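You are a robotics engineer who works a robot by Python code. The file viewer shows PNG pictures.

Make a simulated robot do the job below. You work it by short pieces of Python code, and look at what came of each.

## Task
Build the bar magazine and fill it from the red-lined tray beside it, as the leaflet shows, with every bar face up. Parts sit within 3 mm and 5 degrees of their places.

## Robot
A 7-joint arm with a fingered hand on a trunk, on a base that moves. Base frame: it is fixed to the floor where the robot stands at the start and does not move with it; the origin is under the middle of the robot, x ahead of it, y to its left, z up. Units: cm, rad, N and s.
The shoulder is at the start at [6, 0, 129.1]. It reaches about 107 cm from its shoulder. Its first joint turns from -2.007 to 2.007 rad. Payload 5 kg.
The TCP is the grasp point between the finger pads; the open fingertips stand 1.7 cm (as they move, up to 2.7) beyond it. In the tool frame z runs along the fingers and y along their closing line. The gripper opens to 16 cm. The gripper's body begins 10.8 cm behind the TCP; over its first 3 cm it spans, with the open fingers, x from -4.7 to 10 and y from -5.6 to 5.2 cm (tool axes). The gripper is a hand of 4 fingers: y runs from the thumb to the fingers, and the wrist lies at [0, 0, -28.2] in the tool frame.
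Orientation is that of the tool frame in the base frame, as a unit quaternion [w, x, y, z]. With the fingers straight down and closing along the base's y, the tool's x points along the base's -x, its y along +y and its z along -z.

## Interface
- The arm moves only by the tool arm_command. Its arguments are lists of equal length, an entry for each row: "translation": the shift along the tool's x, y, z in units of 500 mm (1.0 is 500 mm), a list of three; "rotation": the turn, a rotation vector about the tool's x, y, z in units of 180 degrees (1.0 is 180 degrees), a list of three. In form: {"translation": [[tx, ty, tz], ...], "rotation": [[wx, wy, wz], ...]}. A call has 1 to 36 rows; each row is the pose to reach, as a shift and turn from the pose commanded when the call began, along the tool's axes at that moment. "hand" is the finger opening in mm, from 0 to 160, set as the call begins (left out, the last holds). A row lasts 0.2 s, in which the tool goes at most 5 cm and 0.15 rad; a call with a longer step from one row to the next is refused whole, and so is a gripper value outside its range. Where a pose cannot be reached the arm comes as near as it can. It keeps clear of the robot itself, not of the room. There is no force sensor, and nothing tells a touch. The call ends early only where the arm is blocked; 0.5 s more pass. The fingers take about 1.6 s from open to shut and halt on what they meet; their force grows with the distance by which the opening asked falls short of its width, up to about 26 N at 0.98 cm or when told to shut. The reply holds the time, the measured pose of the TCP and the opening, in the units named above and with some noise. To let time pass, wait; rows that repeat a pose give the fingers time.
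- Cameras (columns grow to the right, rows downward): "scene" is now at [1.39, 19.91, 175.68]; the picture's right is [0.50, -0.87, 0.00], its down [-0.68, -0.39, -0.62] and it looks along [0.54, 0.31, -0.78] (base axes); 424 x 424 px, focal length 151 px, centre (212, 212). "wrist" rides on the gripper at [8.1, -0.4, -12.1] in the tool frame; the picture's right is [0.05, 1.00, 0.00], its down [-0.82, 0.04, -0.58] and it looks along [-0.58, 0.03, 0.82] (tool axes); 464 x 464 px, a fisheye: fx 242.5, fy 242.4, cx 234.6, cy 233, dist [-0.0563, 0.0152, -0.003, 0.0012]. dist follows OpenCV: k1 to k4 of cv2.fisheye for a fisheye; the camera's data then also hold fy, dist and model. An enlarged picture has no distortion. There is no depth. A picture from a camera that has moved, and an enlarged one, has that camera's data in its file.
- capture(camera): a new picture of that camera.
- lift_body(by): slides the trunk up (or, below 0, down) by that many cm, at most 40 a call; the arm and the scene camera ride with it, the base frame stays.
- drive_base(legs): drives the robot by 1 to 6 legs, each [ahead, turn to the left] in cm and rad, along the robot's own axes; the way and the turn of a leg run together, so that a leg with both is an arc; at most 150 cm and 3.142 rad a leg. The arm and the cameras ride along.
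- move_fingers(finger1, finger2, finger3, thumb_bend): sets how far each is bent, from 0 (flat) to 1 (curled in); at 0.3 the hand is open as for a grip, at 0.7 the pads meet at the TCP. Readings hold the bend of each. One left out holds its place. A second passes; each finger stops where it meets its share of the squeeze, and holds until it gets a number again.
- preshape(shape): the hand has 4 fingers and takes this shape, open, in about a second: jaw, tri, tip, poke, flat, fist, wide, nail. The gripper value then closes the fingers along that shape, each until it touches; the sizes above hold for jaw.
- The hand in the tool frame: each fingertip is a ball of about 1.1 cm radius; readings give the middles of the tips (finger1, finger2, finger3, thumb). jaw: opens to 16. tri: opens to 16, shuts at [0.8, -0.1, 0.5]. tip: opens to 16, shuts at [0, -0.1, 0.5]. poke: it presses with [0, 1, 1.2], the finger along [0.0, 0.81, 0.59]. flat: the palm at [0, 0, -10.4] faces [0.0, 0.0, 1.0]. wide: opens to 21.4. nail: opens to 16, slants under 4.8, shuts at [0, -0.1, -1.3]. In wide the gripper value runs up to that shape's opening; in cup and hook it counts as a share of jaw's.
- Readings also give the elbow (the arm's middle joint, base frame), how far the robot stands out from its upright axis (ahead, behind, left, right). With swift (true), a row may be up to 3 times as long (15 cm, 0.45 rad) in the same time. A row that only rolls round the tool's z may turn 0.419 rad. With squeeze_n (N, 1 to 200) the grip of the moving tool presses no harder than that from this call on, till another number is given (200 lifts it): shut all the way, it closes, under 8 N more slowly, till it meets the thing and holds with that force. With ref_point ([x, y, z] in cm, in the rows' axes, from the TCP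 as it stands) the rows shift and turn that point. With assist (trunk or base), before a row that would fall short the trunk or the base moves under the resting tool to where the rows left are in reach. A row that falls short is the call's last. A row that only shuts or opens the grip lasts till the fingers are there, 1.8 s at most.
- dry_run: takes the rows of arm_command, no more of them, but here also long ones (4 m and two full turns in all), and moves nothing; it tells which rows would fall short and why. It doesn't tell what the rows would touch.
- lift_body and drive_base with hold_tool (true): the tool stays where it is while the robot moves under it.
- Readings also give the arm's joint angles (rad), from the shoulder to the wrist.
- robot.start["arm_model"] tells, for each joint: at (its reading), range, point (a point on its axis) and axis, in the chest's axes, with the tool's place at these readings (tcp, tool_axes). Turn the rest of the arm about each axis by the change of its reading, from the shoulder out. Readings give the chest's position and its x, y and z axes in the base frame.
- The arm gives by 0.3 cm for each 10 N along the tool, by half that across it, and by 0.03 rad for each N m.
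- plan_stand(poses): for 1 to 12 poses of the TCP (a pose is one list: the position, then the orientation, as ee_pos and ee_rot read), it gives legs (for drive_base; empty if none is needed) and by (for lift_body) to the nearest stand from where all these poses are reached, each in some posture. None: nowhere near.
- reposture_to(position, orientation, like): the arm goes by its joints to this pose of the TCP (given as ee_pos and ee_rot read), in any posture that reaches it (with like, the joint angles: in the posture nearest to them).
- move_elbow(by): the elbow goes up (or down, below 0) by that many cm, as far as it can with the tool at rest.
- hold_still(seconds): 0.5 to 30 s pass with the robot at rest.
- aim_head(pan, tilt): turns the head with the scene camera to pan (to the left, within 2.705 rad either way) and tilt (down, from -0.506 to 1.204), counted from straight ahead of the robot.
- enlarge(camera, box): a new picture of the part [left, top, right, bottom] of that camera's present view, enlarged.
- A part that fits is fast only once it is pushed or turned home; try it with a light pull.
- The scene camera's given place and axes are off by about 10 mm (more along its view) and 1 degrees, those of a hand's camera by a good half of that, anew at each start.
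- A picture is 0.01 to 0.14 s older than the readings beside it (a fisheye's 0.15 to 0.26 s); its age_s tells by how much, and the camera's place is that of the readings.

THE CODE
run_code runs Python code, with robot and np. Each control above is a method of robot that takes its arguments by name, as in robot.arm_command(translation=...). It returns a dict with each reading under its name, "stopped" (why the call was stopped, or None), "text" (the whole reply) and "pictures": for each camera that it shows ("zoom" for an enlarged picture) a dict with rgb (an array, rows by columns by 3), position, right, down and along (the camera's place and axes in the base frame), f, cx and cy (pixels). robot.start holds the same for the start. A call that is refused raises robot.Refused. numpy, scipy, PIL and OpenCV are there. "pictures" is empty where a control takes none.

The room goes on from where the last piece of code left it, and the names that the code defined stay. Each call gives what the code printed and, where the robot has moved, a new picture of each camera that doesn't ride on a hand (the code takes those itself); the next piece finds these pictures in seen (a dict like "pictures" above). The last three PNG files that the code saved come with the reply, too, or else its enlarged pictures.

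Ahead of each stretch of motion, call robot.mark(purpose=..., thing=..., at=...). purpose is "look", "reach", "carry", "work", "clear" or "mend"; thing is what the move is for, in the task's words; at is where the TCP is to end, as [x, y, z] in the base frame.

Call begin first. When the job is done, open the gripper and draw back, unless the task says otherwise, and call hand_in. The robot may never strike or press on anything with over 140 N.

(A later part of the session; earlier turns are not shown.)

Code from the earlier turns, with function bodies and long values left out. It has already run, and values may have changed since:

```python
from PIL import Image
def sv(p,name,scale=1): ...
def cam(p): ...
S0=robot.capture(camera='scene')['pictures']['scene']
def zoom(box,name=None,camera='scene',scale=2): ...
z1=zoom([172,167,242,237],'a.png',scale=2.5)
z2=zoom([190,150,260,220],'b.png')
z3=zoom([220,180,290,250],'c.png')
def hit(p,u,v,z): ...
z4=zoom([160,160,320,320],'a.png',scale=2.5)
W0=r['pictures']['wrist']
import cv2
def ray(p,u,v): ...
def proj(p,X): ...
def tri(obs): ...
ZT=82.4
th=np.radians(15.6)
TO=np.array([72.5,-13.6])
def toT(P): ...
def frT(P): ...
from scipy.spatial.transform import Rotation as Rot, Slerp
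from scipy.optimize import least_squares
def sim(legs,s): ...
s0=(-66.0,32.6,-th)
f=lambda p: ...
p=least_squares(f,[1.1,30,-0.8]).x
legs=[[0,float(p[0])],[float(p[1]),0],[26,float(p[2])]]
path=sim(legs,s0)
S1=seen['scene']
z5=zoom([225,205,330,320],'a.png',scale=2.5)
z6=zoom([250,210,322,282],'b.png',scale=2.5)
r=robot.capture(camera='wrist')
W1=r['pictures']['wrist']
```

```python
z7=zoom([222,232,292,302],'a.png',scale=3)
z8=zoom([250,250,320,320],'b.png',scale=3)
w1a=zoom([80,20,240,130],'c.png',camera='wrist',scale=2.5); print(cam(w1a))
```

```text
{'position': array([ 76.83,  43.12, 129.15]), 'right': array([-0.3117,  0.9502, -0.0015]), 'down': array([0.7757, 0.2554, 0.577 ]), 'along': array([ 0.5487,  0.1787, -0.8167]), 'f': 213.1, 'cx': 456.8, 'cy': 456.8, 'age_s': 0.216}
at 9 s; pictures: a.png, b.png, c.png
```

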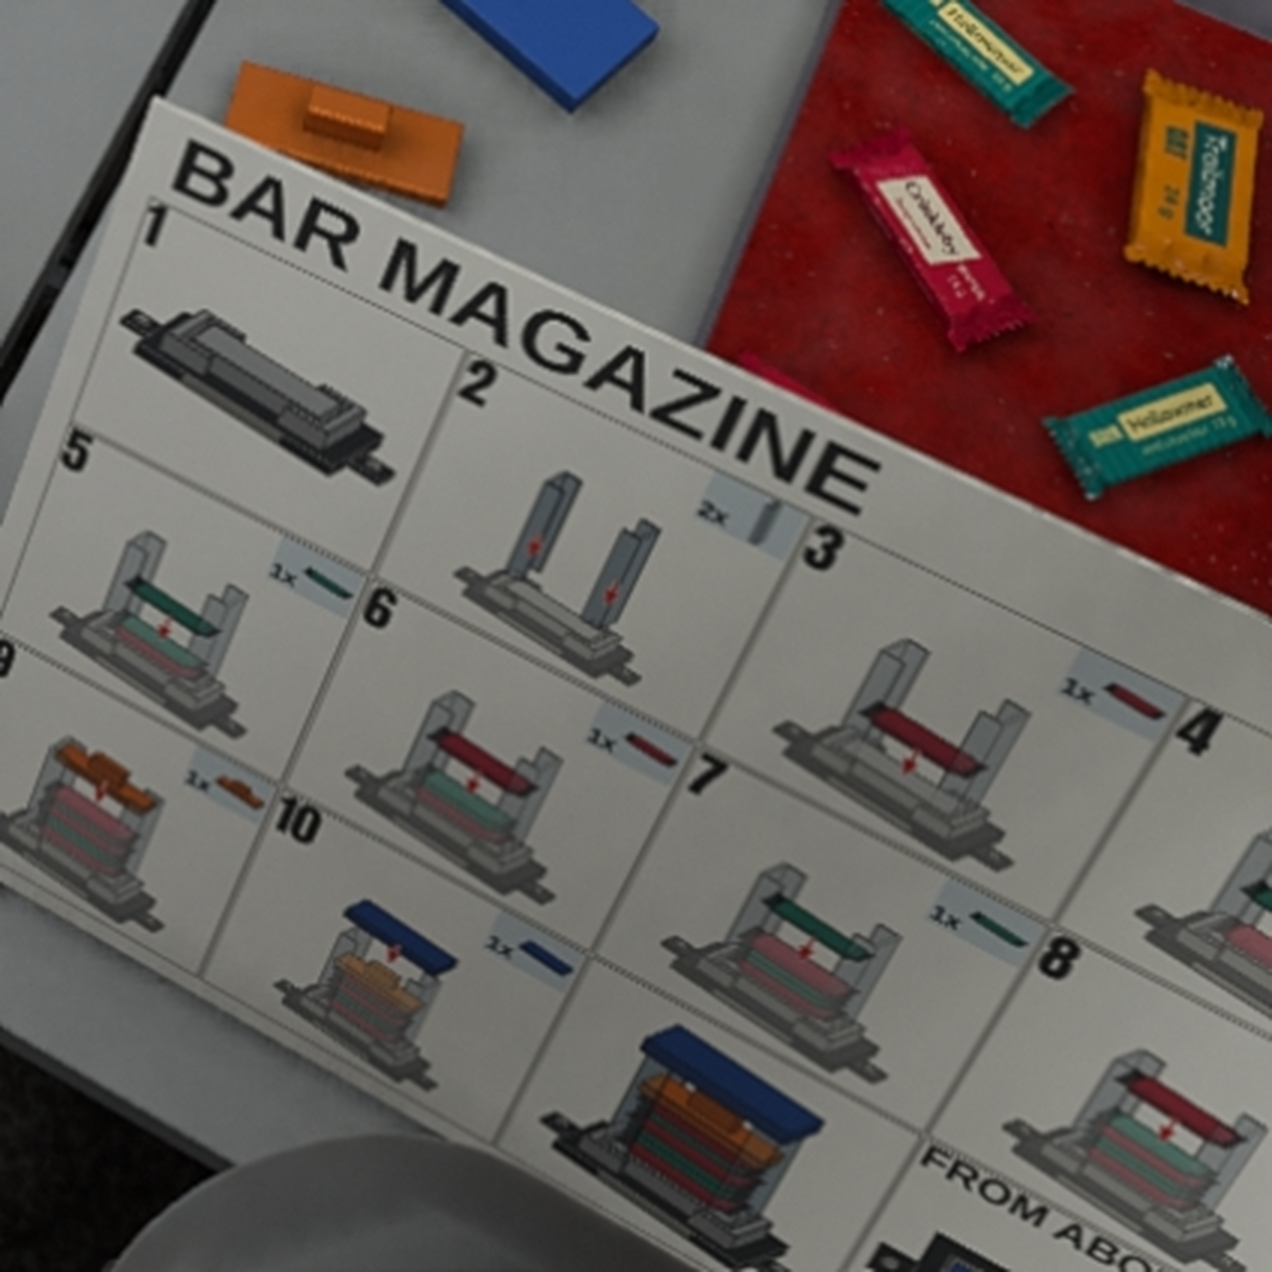

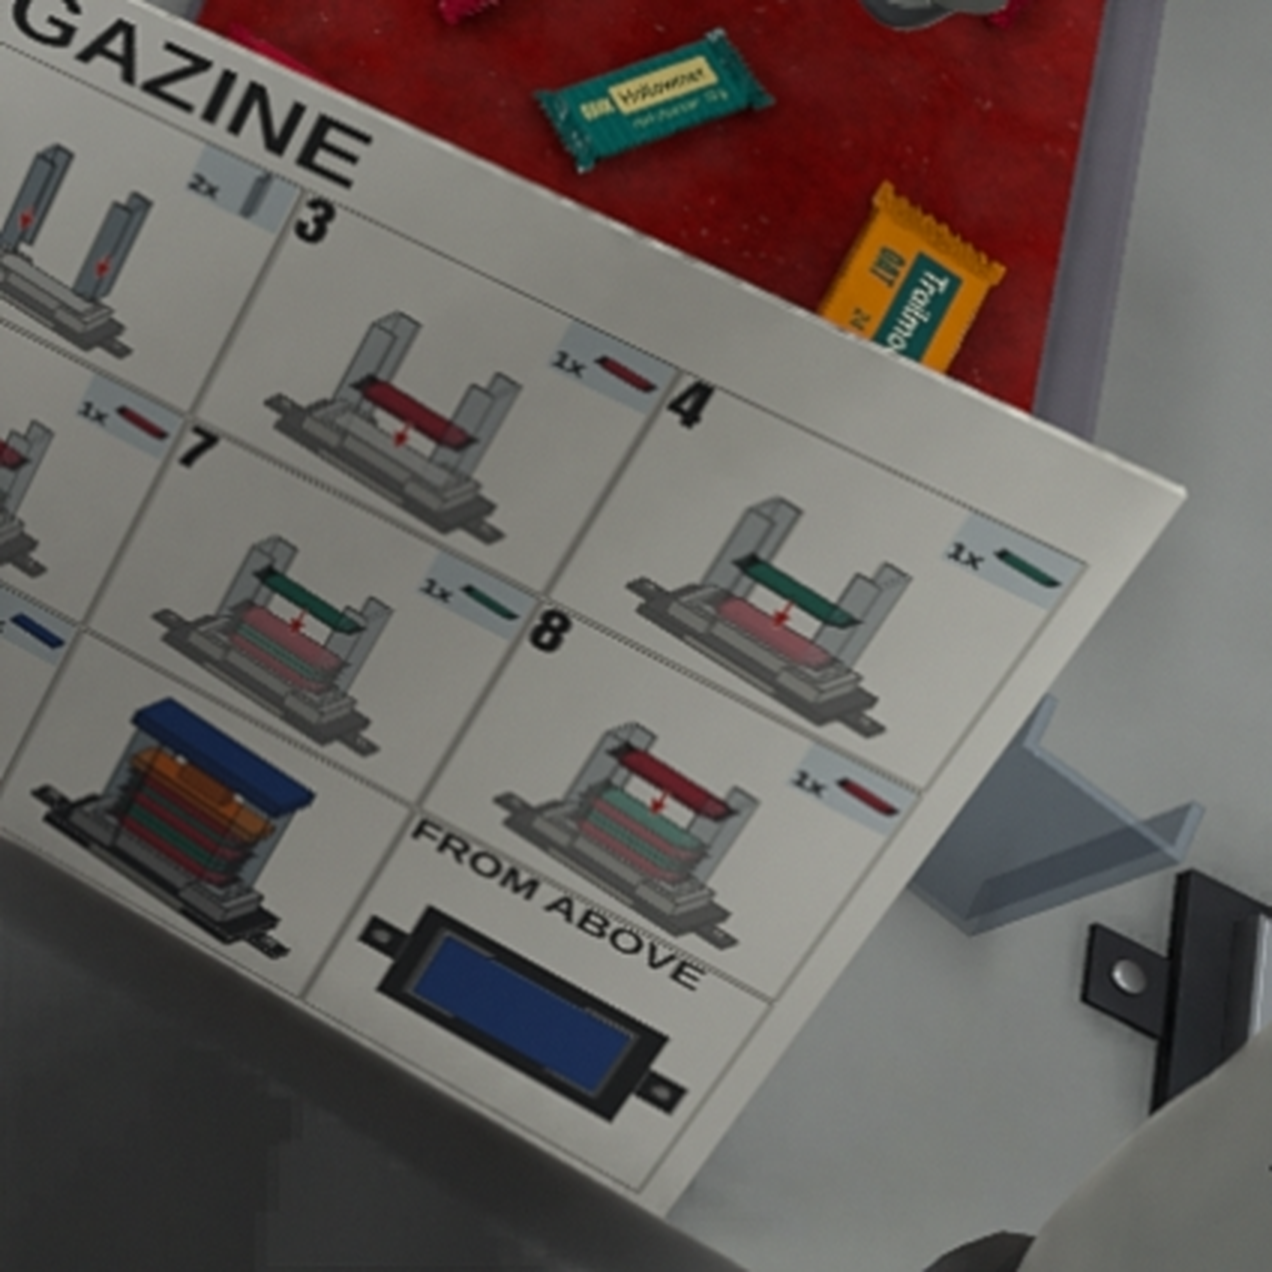

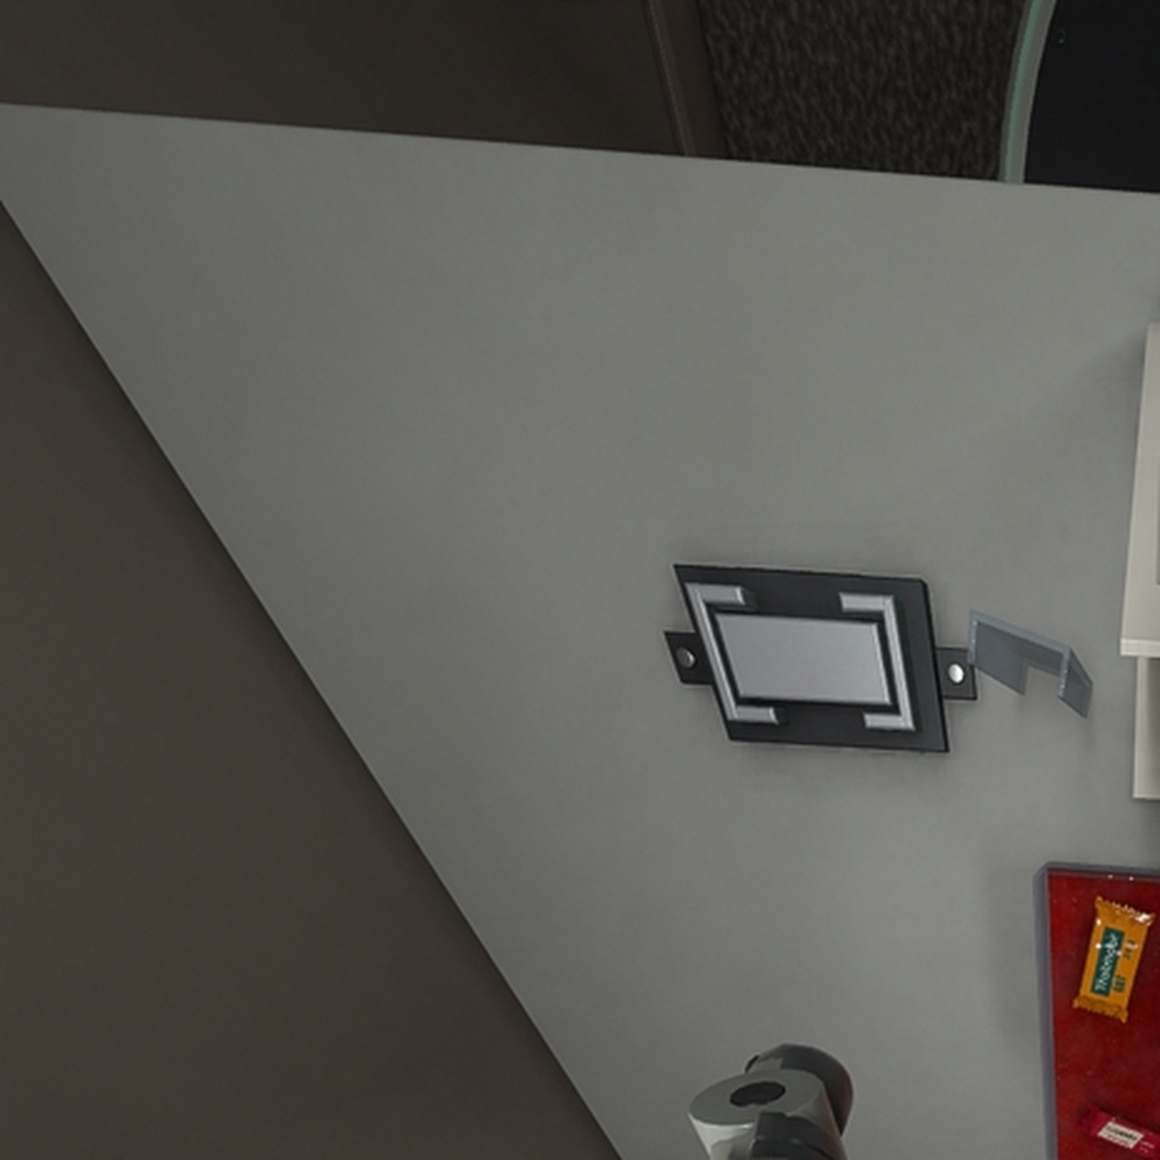

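```python
w1b=zoom([86,40,176,105],'a.png',camera='wrist',scale=2.5); print(cam(w1b))
w1c=zoom([160,38,240,98],'b.png',camera='wrist',scale=2.5); print(cam(w1c))
w1d=zoom([185,105,365,270],'c.png',camera='wrist',scale=2.5); print(cam(w1d))
```

```text
{'position': array([ 76.83,  43.12, 129.15]), 'right': array([-0.3117,  0.9502, -0.0015]), 'down': array([0.7757, 0.2554, 0.577 ]), 'along': array([ 0.5487,  0.1787, -0.8167]), 'f': 585.9, 'cx': 627.4, 'cy': 818.7, 'age_s': 0.216}
{'position': array([ 76.83,  43.12, 129.15]), 'right': array([-0.3117,  0.9502, -0.0015]), 'down': array([0.7757, 0.2554, 0.577 ]), 'along': array([ 0.5487,  0.1787, -0.8167]), 'f': 882.0, 'cx': 414.6, 'cy': 1024.8, 'age_s': 0.216}
{'position': array([ 76.83,  43.12, 129.15]), 'right': array([-0.3117,  0.9502, -0.0015]), 'down': array([0.7757, 0.2554, 0.577 ]), 'along': array([ 0.5487,  0.1787, -0.8167]), 'f': 496.3, 'cx': 116.2, 'cy': 359.3, 'age_s': 0.216}
at 9 s; pictures: a.png, b.png, c.png
```

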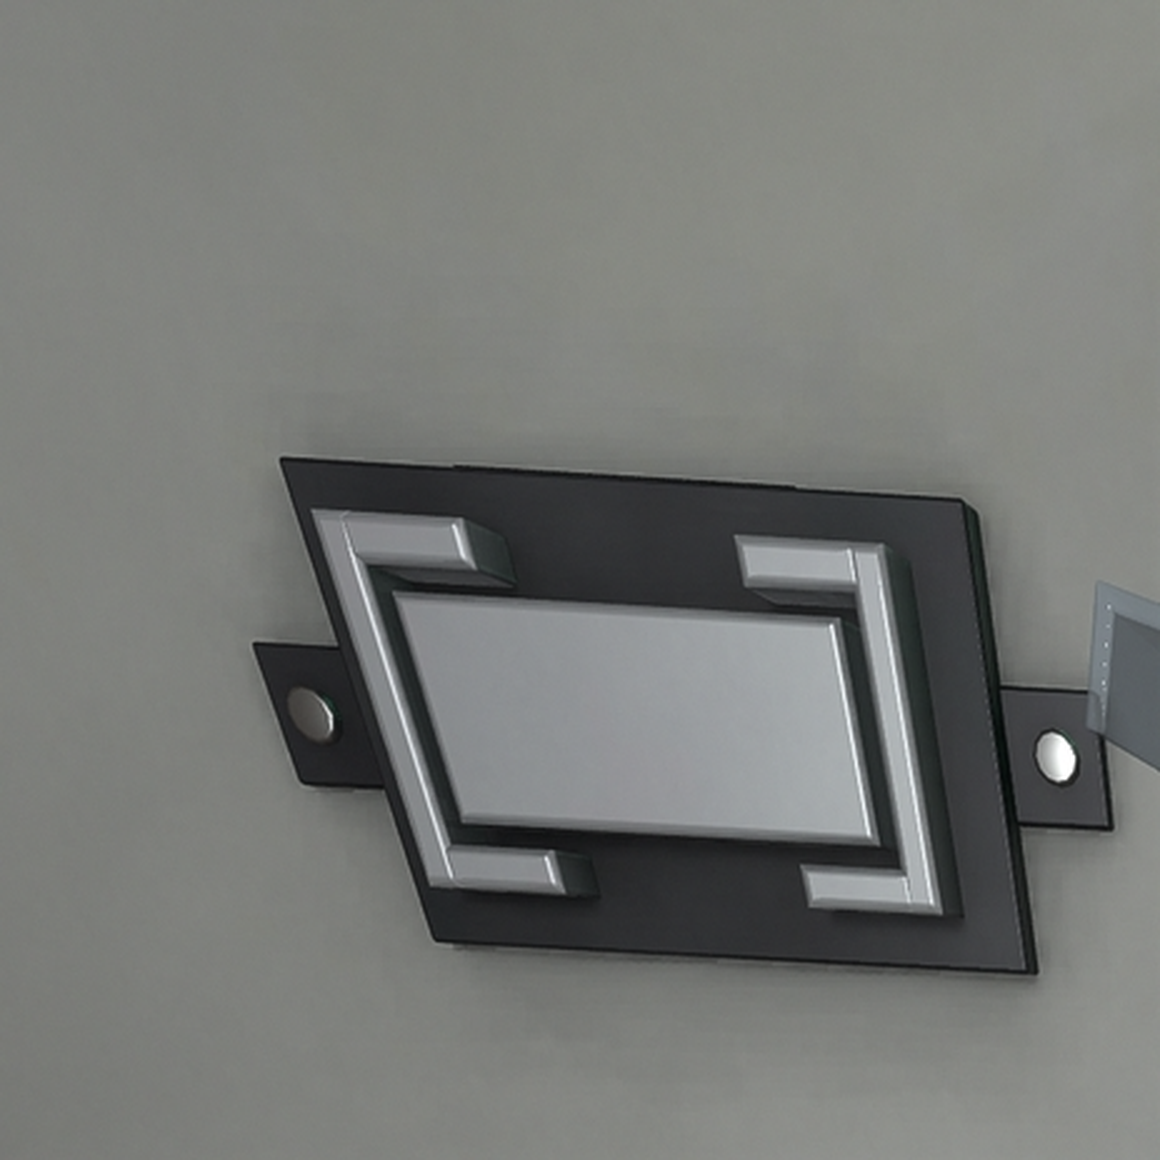

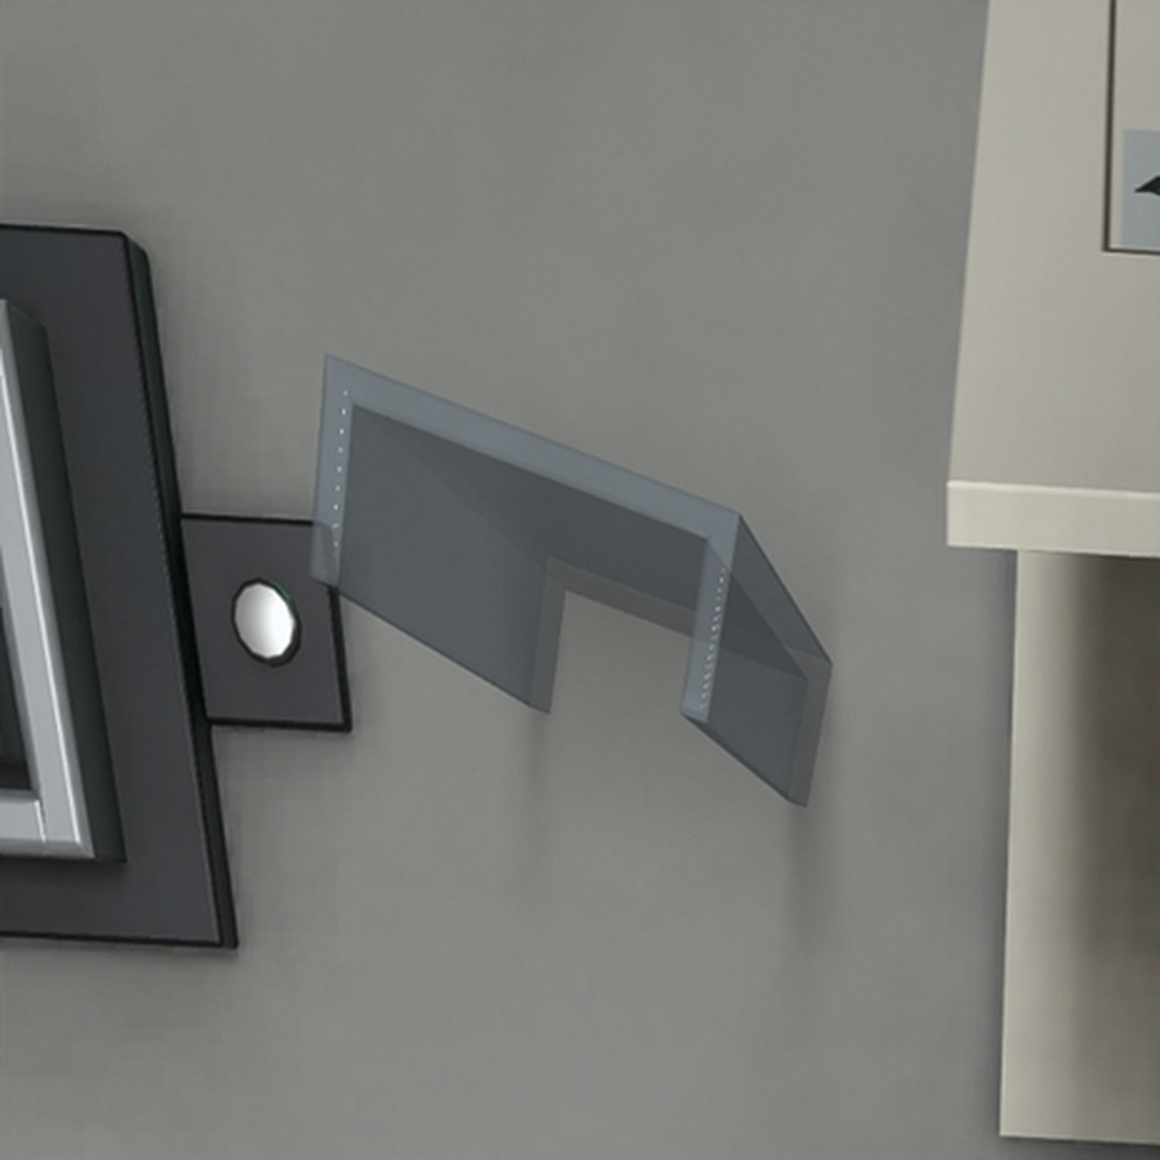

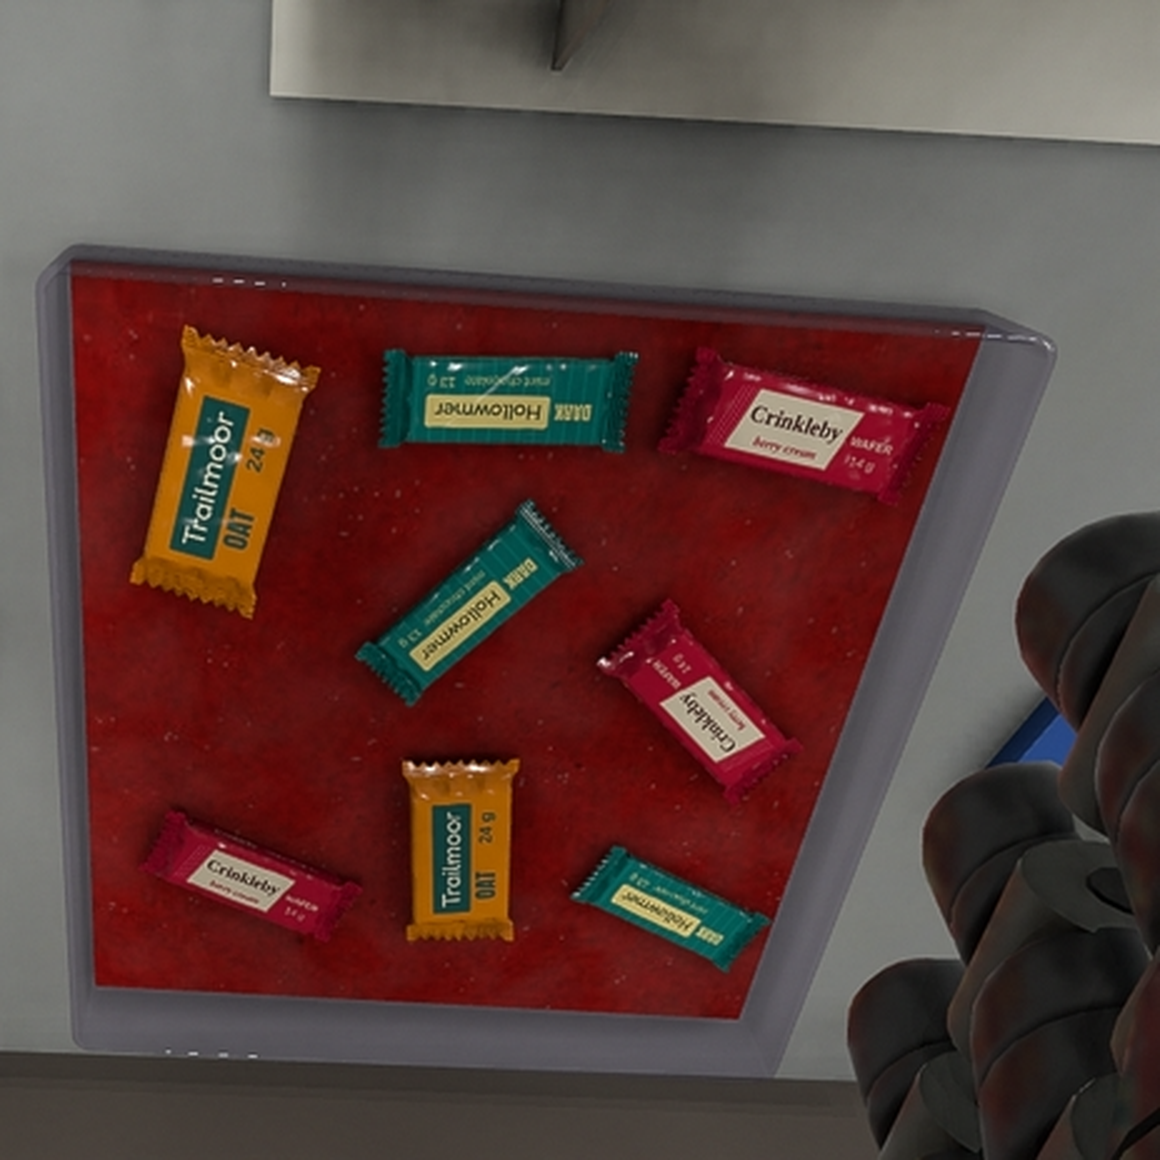

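```python
np.set_printoptions(precision=2,suppress=True,linewidth=160)
RT=Rot.from_euler('z',th).as_matrix(); OT=np.array([TO[0],TO[1],0.])
def Tp(P): return RT.T@(np.array(P,float)-OT)
def Bp(P): return RT@np.array(P,float)+OT
CAL={'scene':np.zeros(6),'wrist':np.zeros(6)}
def kind(p): return 'scene' if p['rgb'].shape[0]==424 else 'wrist'
def C(p,cal=None,extra=None):
    """camera dict in table frame with mount correction"""
    c=(cal or CAL)[kind(p)]
    A=RT.T@np.array([p['right'],p['down'],p['along']]).T
    U,_,Vt=np.linalg.svd(A); A=U@Vt
    o=Tp(p['position'])+A@c[:3]; A=A@Rot.from_rotvec(c[3:]).as_matrix()
    if extra is not None: o=o+extra[:3]; A=Rot.from_rotvec(extra[3:]).as_matrix()@A
    q=dict(p); q.update(position=o,right=A[:,0],down=A[:,1],along=A[:,2]); return q
OBS=[]  # name,pic,u,v,sigma,station
def ob(n,p,u,v,s,st,sig=0.8): OBS.append((n,p,u/s,v/s,sig,st))
for n,L in dict(
 scrL=[(z3,334,396,2,'S0'),(z8,1129,975,3,'S1'),(w1b,1055,756,2.5,'W1'),(w1c,265,620,2.5,'W1')],
 scrR=[(z3,606,444,2,'S0'),(w1b,311,714,2.5,'W1')],
 plBL=[(z3,361,351,2,'S0'),(z8,1179,871,3,'S1'),(w1b,1027,971,2.5,'W1')],
 plBR=[(z3,588,390,2,'S0'),(w1b,434,939,2.5,'W1')],
 flBR=[(z3,554,390,2,'S0'),(w1b,460,823,2.5,'W1')],
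 flFR=[(z3,552,438,2,'S0'),(w1b,393,592,2.5,'W1')],
 flFL=[(z3,396,413,2,'S0'),(w1b,840,619,2.5,'W1')],
 flBL=[(z3,404,366,2,'S0'),(w1b,880,844,2.5,'W1')],
 c1tWR=[(z3,297,266,2,'S0'),(z8,1183,866,3,'S1'),(w1c,327,354,2.5,'W1')],
 c1tFR=[(z3,306,245,2,'S0'),(z8,1203,805,3,'S1'),(w1c,311,577,2.5,'W1')],
 c1tWL=[(z3,226,243,2,'S0'),(z8,1022,745,3,'S1'),(w1c,740,513,2.5,'W1')],
 c1bWR=[(z3,265,402,2,'S0'),(z8,969,937,3,'S1'),(w1c,548,556,2.5,'W1')],
 c1bWL=[(z3,200,378,2,'S0'),(w1c,832,661,2.5,'W1')],
 leafTR=[(z2,574,390,2,'S0'),(z8,1186,490,3,'S1'),(w1c,948,483,2.5,'W1')],
 leafTL=[(z1,57,86,2.5,'S0'),(z7,153,97,3,'S1')],
 leafFoot=[(z3,167,298,2,'S0'),(w1c,1001,1135,2.5,'W1'),(w1d,271,96,2.5,'W1')],
 trBL=[(z2,309,287,2,'S0'),(z6,311,229,2.5,'S1'),(w1d,738,1019,2.5,'W1')],
 trBR=[(z2,685,345,2,'S0'),(w1d,96,985,2.5,'W1')],
 g3a=[(z6,329,283,2.5,'S1'),(w1d,729,970,2.5,'W1'),(z2,319,309,2,'S0')],g3b=[(z6,290,314,2.5,'S1'),(w1d,769,917,2.5,'W1'),(z2,295,328,2,'S0')],
 g3c=[(z6,455,399,2.5,'S1'),(w1d,571,897,2.5,'W1'),(z2,403,350,2,'S0')],g3d=[(z6,418,428,2.5,'S1'),(w1d,615,846,2.5,'W1')],
 o2a=[(z6,519,382,2.5,'S1'),(w1d,513,940,2.5,'W1'),(z2,441,335,2,'S0')],o2b=[(z6,610,415,2.5,'S1'),(w1d,408,939,2.5,'W1'),(z2,500,342,2,'S0')],
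 o2c=[(z6,599,570,2.5,'S1'),(w1d,402,762,2.5,'W1')],o2d=[(z6,499,534,2.5,'S1'),(w1d,519,760,2.5,'W1')],
 g2a=[(z6,432,660,2.5,'S1'),(w1d,582,563,2.5,'W1')],g2b=[(z6,472,728,2.5,'S1'),(w1d,529,500,2.5,'W1')],
 g2c=[(z6,583,613,2.5,'S1'),(w1d,411,705,2.5,'W1')],g2d=[(z6,629,671,2.5,'S1'),(w1d,356,655,2.5,'W1')],
 r2a=[(z6,261,450,2.5,'S1'),(w1d,802,747,2.5,'W1')],r2b=[(z6,320,428,2.5,'S1'),(w1d,732,803,2.5,'W1')],
 r2c=[(z6,426,583,2.5,'S1'),(w1d,597,663,2.5,'W1')],r2d=[(z6,364,607,2.5,'S1'),(w1d,671,600,2.5,'W1')],
 tabBR=[(z4,916,154,2.5,'S0'),(W0,521,736,2,'W0')],
 c2bWL=[(z2,118,288,2,'S0'),(z6,22,163,2.5,'S1')],c2bWR=[(z2,174,293,2,'S0'),(z6,101,191,2.5,'S1')],
 c2tWL=[(z2,108,146,2,'S0'),(z6,73,15,2.5,'S1')],c2tWR=[(z2,165,151,2,'S0'),(z6,158,44,2.5,'S1')],
 ).items():
    for p,u,v,s,st in L: ob(n,p,u,v,s,st)
PRI=[]  # extra constraints: functions of points -> residuals
def BA(verbose=True):
    global PTS,EX
    names=sorted({o[0] for o in OBS}); sts=sorted({o[5] for o in OBS})
    X0=[]
    for n in names:
        L=[(C(o[1]),o[2],o[3]) for o in OBS if o[0]==n]
        X0.append(tri(L)[0] if len({o[5] for o in OBS if o[0]==n})>1 else hit(*L[0],83))
    x0=np.concatenate([CAL['scene'],CAL['wrist'],np.zeros(6*len(sts)),np.ravel(X0)])
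    def unpack(x):
        cal={'scene':x[:6],'wrist':x[6:12]}; ex={s:x[12+6*i:18+6*i] for i,s in enumerate(sts)}
        P={n:x[12+6*len(sts)+3*i:15+6*len(sts)+3*i] for i,n in enumerate(names)}
        return cal,ex,P
    def res(x):
        cal,ex,P=unpack(x); R=[]; cache={}
        for n,p,u,v,sg,st in OBS:
            if id(p) not in cache: cache[id(p)]=C(p,cal,ex[st])
            R+=list((proj(cache[id(p)],P[n])-[u,v])/sg)
        R+=list(cal['scene']/[.6,.6,1.0,.011,.011,.011])+list(cal['wrist']/[.35,.35,.55,.006,.006,.006])
        for s in sts: R+=list(ex[s]/([.07,.07,.07,.0015,.0015,.0015] if s[0]=='W' else [.1,.1,.1,.001,.001,.001]))
        for f in PRI: R+=list(f(P))
        return np.array(R)
    s=least_squares(res,x0,loss='soft_l1',f_scale=2,x_scale='jac'); cal,EX,PTS=unpack(s.x); CAL.update(cal)
    r=res(s.x)
    cov=np.linalg.pinv(s.jac.T@s.jac); sd=np.sqrt(np.diag(cov))
    if verbose:
        print('rms',np.sqrt(np.mean(r[:2*len(OBS)]**2)))
        for i,k in enumerate(CAL): print(k,CAL[k][:3],np.degrees(CAL[k][3:]),'sd',sd[6*i:6*i+3],np.degrees(sd[6*i+3:6*i+6]))
        for i,o in enumerate(OBS):
            if np.hypot(*r[2*i:2*i+2])>2.5: print('bad',o[0],o[5],r[2*i:2*i+2])
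PRI.append(lambda P:[(P['c1bWR'][2]-P[k][2])/0.05 for k in ('c1bWL','c2bWL','c2bWR','tabBR')]+[(P['c1tWR'][2]-P[k][2])/0.05 for k in ('c1tWL','c1tFR','c2tWL','c2tWR')]+list((P['c1tWR']-P['c1bWR'])[:2]/0.05)+list((P['c1tWL']-P['c1bWL'])[:2]/0.05)+list((P['c2tWL']-P['c2bWL'])[:2]/0.05)+list((P['c2tWR']-P['c2bWR'])[:2]/0.05)+[(P['scrL'][2]-P['scrR'][2])/0.03])
import time; t0=time.time(); BA(); print(time.time()-t0)
for n in PTS: print(n,PTS[n])
```

```text
rms 0.49659246127794837
scene [0.74 0.79 0.18] [0.12 0.15 0.53] sd [0.38 0.4  0.49] [0.14 0.18 0.17]
wrist [ 0.18  0.13 -0.27] [ 0.09  0.06 -0.24] sd [0.34 0.33 0.51] [0.15 0.16 0.18]
bad plBL S1 [ 3.06 -0.14]
13.20236086845398
c1bWL [15.18 50.18 85.28]
c1bWR [14.19 45.95 85.27]
c1tFR [15.95 45.58 97.79]
c1tWL [15.2  50.19 97.75]
c1tWR [14.2  45.96 97.77]
c2bWL [52.96 90.55 85.26]
c2bWR [53.27 86.23 85.26]
c2tWL [52.97 90.54 97.79]
c2tWR [53.28 86.24 97.79]
flBL [17.02 38.16 87.72]
flBR [17.12 29.13 87.9 ]
flFL [13.39 38.13 87.63]
flFR [13.46 29.11 87.8 ]
g2a [34.51 64.65 86.58]
g2b [32.31 62.37 86.6 ]
g2c [40.31 59.15 86.53]
g2d [38.2  56.87 86.91]
g3a [52.04 74.23 86.93]
g3b [49.41 75.41 86.7 ]
g3c [48.87 66.92 86.49]
g3d [46.18 68.15 86.61]
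leafFoot [21.1  53.02 85.64]
leafTL [ 16.79  94.88 111.88]
leafTR [ 16.86  52.96 111.83]
o2a [50.77 64.55 87.12]
o2b [51.3  60.16 86.76]
o2c [42.61 59.02 86.85]
o2d [42.2  63.52 86.96]
plBL [19.13 40.56 85.93]
plBR [19.21 26.63 86.1 ]
r2a [41.29 74.49 86.62]
r2b [43.81 72.34 86.76]
r2c [38.17 65.85 86.69]
r2d [35.62 68.05 86.67]
scrL [15.19 41.82 86.01]
scrR [15.28 25.44 86.01]
tabBR [60.14  1.04 85.27]
trBL [55.6  75.83 86.01]
trBR [55.01 46.55 86.15]
at 9 s; pictures: none, as the robot has not moved
```

```python
from PIL import ImageDraw
def projN(p,X):
    q=np.array(X,float)-p['position']; x=q@p['right'];y=q@p['down'];a=q@p['along']
    if p.get('model')=='fisheye':
        r=np.hypot(x,y)+1e-9; t=np.arctan2(r,a); k=p['dist']; td=t*(1+k[0]*t**2+k[1]*t**4+k[2]*t**6+k[3]*t**8)
        return np.stack([p['cx']+p['f']*td*x/r,p['cy']+p['fy']*td*y/r],-1)
    return np.stack([p['cx']+p['f']*x/a,p['cy']+p['f']*y/a],-1)
def ortho(c,ctr,z,half,name=None,N=1000,step=1,polys=()):
    """top-down: up = +tx, left = +ty"""
    s=2*half/N; g=(np.arange(N)+.5)*s-half
    X=np.stack([ctr[0]-g[:,None]+0*g[None,:],ctr[1]-g[None,:]+0*g[:,None],np.full((N,N),float(z))],-1)
    uv=projN(c,X).astype(np.float32)-0.5
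    im=Image.fromarray(cv2.remap(np.array(c['rgb']).astype(np.uint8),uv[...,0],uv[...,1],cv2.INTER_CUBIC))
    d=ImageDraw.Draw(im,'RGBA')
    px=lambda x,y:((ctr[1]-y+half)/s,(ctr[0]-x+half)/s)
    if step:
      for v in np.arange(np.ceil((ctr[0]-half)/step)*step,ctr[0]+half,step):
        yy=px(v,0)[1]; d.line([(0,yy),(N,yy)],fill=(255,255,0,60)); d.text((2,yy),'%g'%round(v,2),fill=(255,255,0,255))
      for v in np.arange(np.ceil((ctr[1]-half)/step)*step,ctr[1]+half,step):
        xx=px(0,v)[0]; d.line([(xx,0),(xx,N)],fill=(255,255,0,60)); d.text((xx+2,2),'%g'%round(v,2),fill=(255,255,0,255))
    for P in polys: d.line([px(*q[:2]) for q in P],fill=(0,255,255,255))
    if name: im.save(name)
    return im
ortho(C(w1b,extra=EX['W1']),(15,33.6),87.8,8,'a.png')
ortho(C(w1d,extra=EX['W1']),(40,61),86.8,18,'b.png',step=2)
ortho(C(z5,extra=EX['S1']),(42,88),86.5,14,'c.png',step=2)
for n,(u,v) in dict(rimFR=(62,270),rimFR2=(37,285),rimFL=(1055,345),rimBR=(75,1048),rimBL=(775,1075)).items():
    print(n,[hit(C(w1d),u/2.5,v/2.5,z) for z in (88,89,90,91)])
print([hit(C(z6),327/2.5,182/2.5,z) for z in (88,89,90,91)])
print([hit(C(z2),305/2,243/2,z) for z in (88,89,90,91)],[hit(C(z2),700/2,300/2,z) for z in (88,89,90,91)])
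```

```text
rimFR [array([25.74, 46.94, 88.  ]), array([25.59, 47.1 , 89.  ]), array([25.44, 47.26, 90.  ]), array([25.28, 47.42, 91.  ])]
rimFR2 [array([26.19, 46.16, 88.  ]), array([26.03, 46.34, 89.  ]), array([25.86, 46.52, 90.  ]), array([25.7, 46.7, 91. ])]
rimFL [array([26.33, 77.61, 88.  ]), array([26.16, 77.04, 89.  ]), array([26.  , 76.46, 90.  ]), array([25.83, 75.88, 91.  ])]
rimBR [array([57.18, 45.73, 88.  ]), array([56.27, 45.92, 89.  ]), array([55.35, 46.11, 90.  ]), array([54.44, 46.3 , 91.  ])]
rimBL [array([57.19, 77.36, 88.  ]), array([56.27, 76.78, 89.  ]), array([55.36, 76.21, 90.  ]), array([54.45, 75.64, 91.  ])]
[array([57.25, 76.08, 88.  ]), array([56.41, 76.16, 89.  ]), array([55.57, 76.24, 90.  ]), array([54.73, 76.32, 91.  ])]
[array([58.27, 76.77, 88.  ]), array([56.92, 76.47, 89.  ]), array([55.56, 76.17, 90.  ]), array([54.2 , 75.87, 91.  ])] [array([58.31, 46.08, 88.  ]), array([56.95, 46.13, 89.  ]), array([55.6 , 46.18, 90.  ]), array([54.24, 46.23, 91.  ])]
at 9 s; pictures: a.png, b.png, c.png
```

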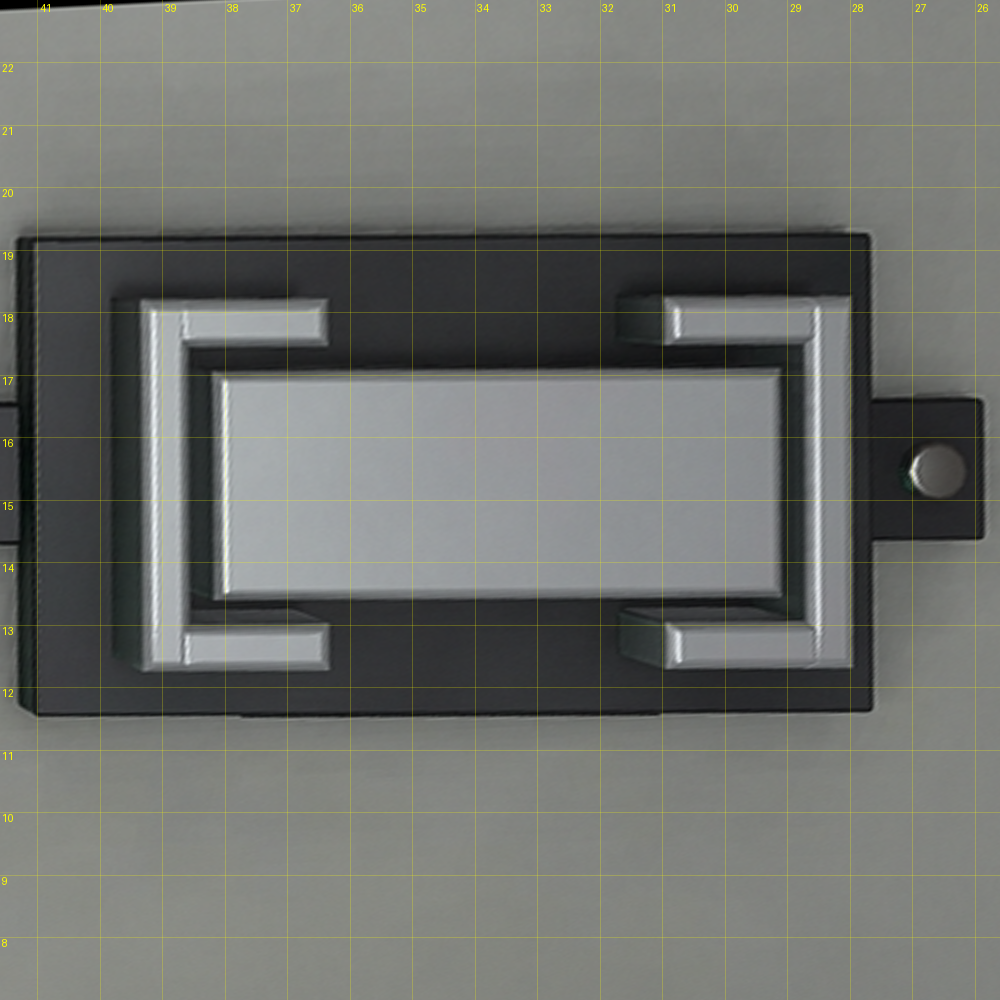

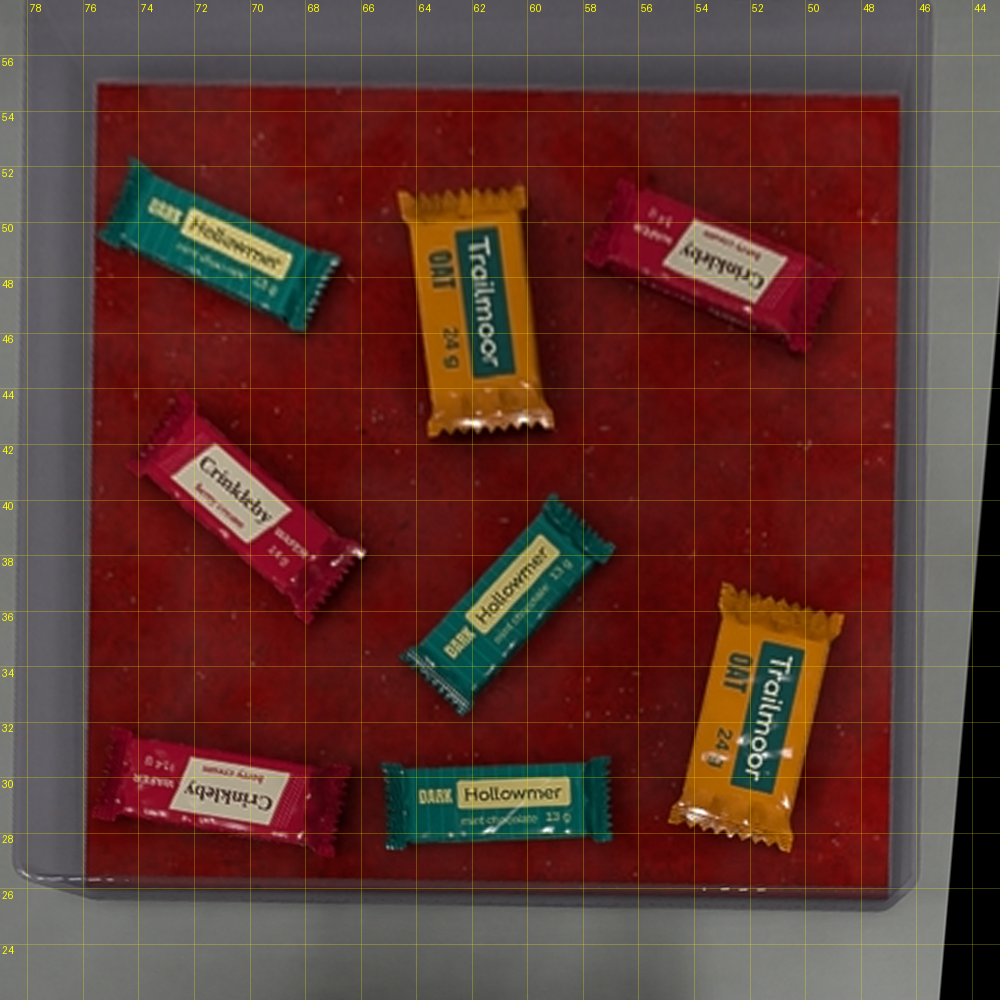

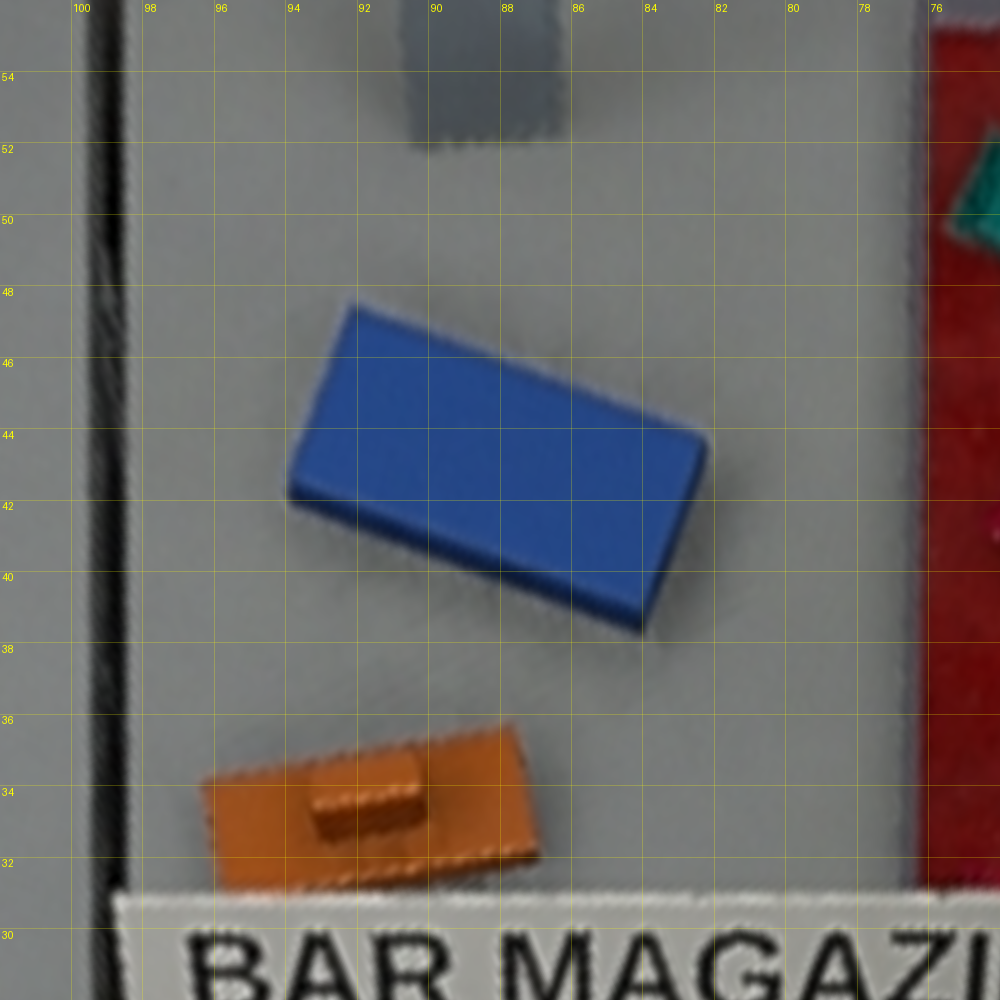

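```python
def q2R(q): return Rot.from_quat([q[1],q[2],q[3],q[0]]).as_matrix()
def meas(r): return Tp(r['ee_pos']),RT.T@q2R(r['ee_rot'])
def Rtool(yaw,tilt=0,roll=0):
    """yaw (deg, CCW from above; 0: fingers at +ty, camera toward robot); tilt>0: wrist leans to the camera side; roll>0: wrist leans to the finger side"""
    R0=np.array([[-1,0,0],[0,1,0],[0,0,-1.]]).T
    return Rot.from_euler('z',yaw,degrees=True).as_matrix()@R0@Rot.from_euler('y',-tilt,degrees=True).as_matrix()@Rot.from_euler('x',roll,degrees=True).as_matrix()
def ytr(R):
    R0=np.diag([-1,1,-1.]); a=Rot.from_matrix(R0@R).as_euler('ZYX',degrees=True); return np.array([-a[0],-a[1],a[2]])
print(-Rtool(0,20)[:,2],-Rtool(0,0,20)[:,2],ytr(Rtool(-100,20,5)))
def mark(purpose,thing,P): robot.mark(purpose=purpose,thing=thing,at=[round(float(v),1) for v in Bp(P)])
def show(r):
    p,R=meas(r); print('t',r['t'],'stopped',r['stopped'],'| tcp',p,'ytr',ytr(R),'| open',r['opening'],'| q',np.array(r['joint angles']),'| elbow',Tp(r['elbow']),'chest z',r['chest position'][2])
    print('   tips',r['fingertips'],'bend',r['bend'])
mark('reach','near clear channel',[15.6,47.9,96.5])
r=robot.preshape(shape='tip'); show(r); LAST=r
W2=robot.capture(camera='wrist')['pictures']['wrist']; sv(W2,'a.png',2)
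z9=zoom([285,205,375,295],'b.png',scale=2.5)
```

```text
[-0.34 -0.    0.94] [-0.    0.34  0.94] [-100.   20.    5.]
t 10.2 stopped None | tcp [ 27.46  53.89 116.97] ytr [-0.31  0.02 -0.11] | open 16.0 | q [ 0.02  0.39 -0.24  2.04 -0.09  0.85 -2.13] | elbow [ -0.08  63.46 171.91] chest z 137.54
   tips [[3.0, 12.2, -1.33], [0.03, 8.92, 0.55], [-3.01, 12.22, -1.21], [0.0, -9.3, 0.41]] bend [0.04, 0.3, 0.04, 0.25]
at 10 s; pictures: scene, a.png, b.png
```

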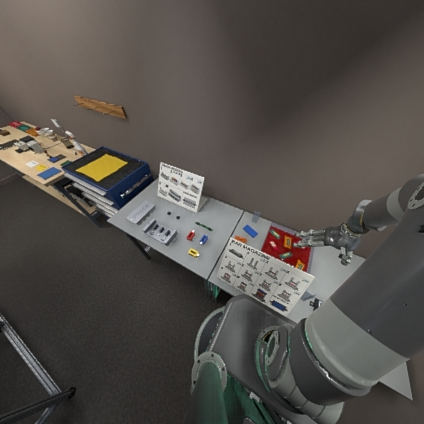

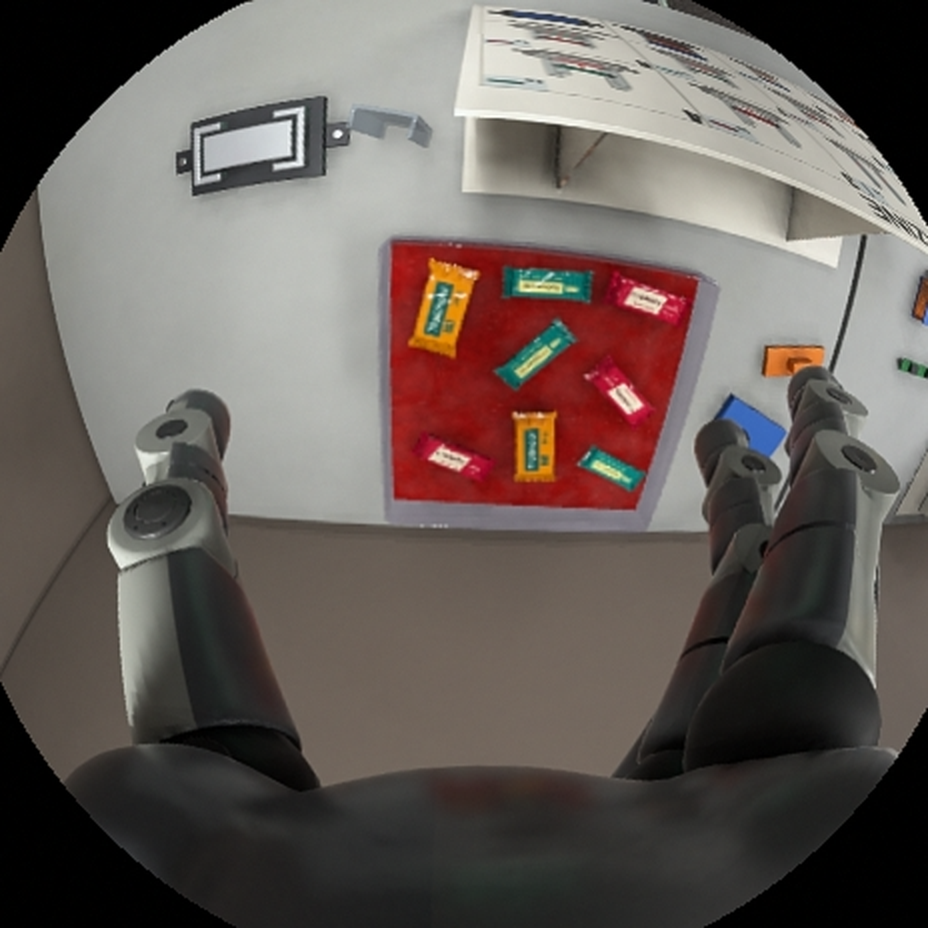

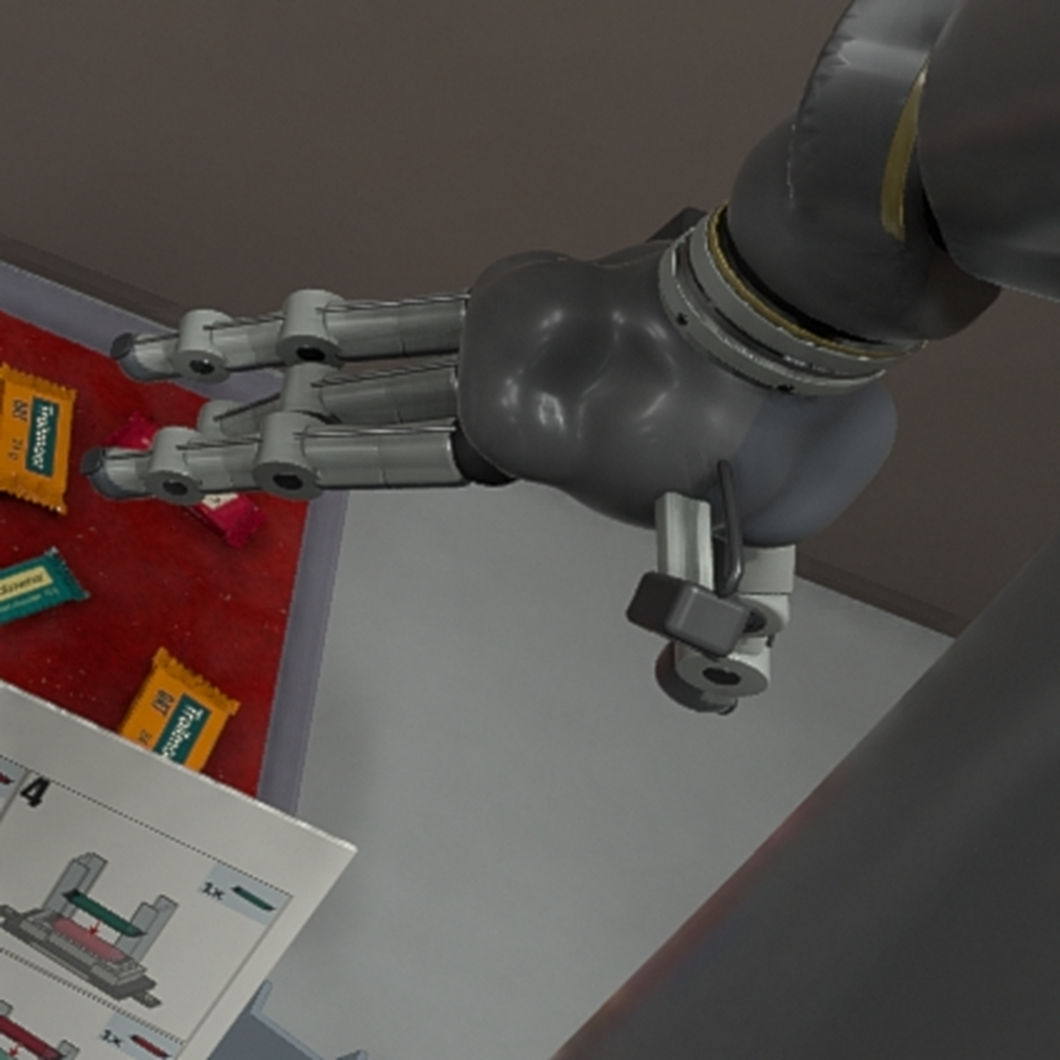

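```python
def toTool(c,p,R):
    q=dict(c); q.update(position=R.T@(c['position']-p),right=R.T@c['right'],down=R.T@c['down'],along=R.T@c['along']); return q
p,R=meas(LAST); ct=toTool(C(W2),p,R); print(cam(ct))
def hitp(c,u,v,axis,val):
    o,d=ray(c,u,v); return o+d*(val-o[axis])/d[axis]
for n,(u,v,x) in dict(f1PIP=(858,458,4.2),f1DIP=(841,395,4.1),jawPIP=(827,444,4.2),jawDIP=(786,373,4.1),thP=(158,508,1.4),thD=(173,428,1.3),f2DIP=(755,468,1.1),f1MCP=(785,735,3)).items():
    print(n,hitp(ct,u/2,v/2,0,x))
for t in LAST['fingertips']: print(proj(ct,t)*2)
cs=toTool(C(z9),p,R)
for n,(u,v,x) in dict(f1PIP=(288,481,4.2),f1DIP=(175,487,4.1),thD=(720,676,1.3),f1MCP=(480,455,3),cam=(690,612,9),palmedge=(893,420,0),palmedge2=(462,390,0)).items():
    print(n,hitp(cs,u/2.5,v/2.5,0,x))
for t in LAST['fingertips']: print(proj(cs,t)*2.5)
w2a=zoom([340,160,420,240],'a.png',camera='wrist',scale=2.5)
w2b=zoom([50,185,150,290],'b.png',camera='wrist',scale=2)
```

```text
{'position': array([  8.09,  -0.28, -12.48]), 'right': array([0.05, 1.  , 0.  ]), 'down': array([-0.82,  0.05, -0.58]), 'along': array([-0.57,  0.03,  0.82]), 'f': 242.5, 'cx': 234.6, 'cy': 233.0, 'fy': 242.4, 'dist': array([-0.06,  0.02, -0.  ,  0.  ]), 'model': 'fisheye', 'age_s': 0.217}
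f1PIP [ 4.2   8.44 -5.94]
f1DIP [ 4.1  11.23 -2.12]
jawPIP [ 4.2   7.67 -5.48]
jawDIP [ 4.1   9.38 -1.19]
thP [ 1.4  -7.32 -5.29]
thD [ 1.3  -9.06 -1.53]
f2DIP [ 1.1   8.9  -1.92]
f1MCP [  3.     4.05 -10.9 ]
[834.9  416.04]
[715.79 452.48]
[771.43 546.18]
[202.11 430.92]
f1PIP [ 4.2   7.59 -6.06]
f1DIP [ 4.1  10.16 -2.8 ]
thD [ 1.3  -8.98 -1.56]
f1MCP [  3.     3.41 -10.1 ]
cam [  9.    -0.71 -14.07]
palmedge [  0.    -5.25 -15.69]
palmedge2 [ 0.    3.91 -9.51]
[109.74 458.3 ]
[187.29 457.54]
[135.97 345.31]
[694.13 669.44]
at 10 s; pictures: a.png, b.png
```

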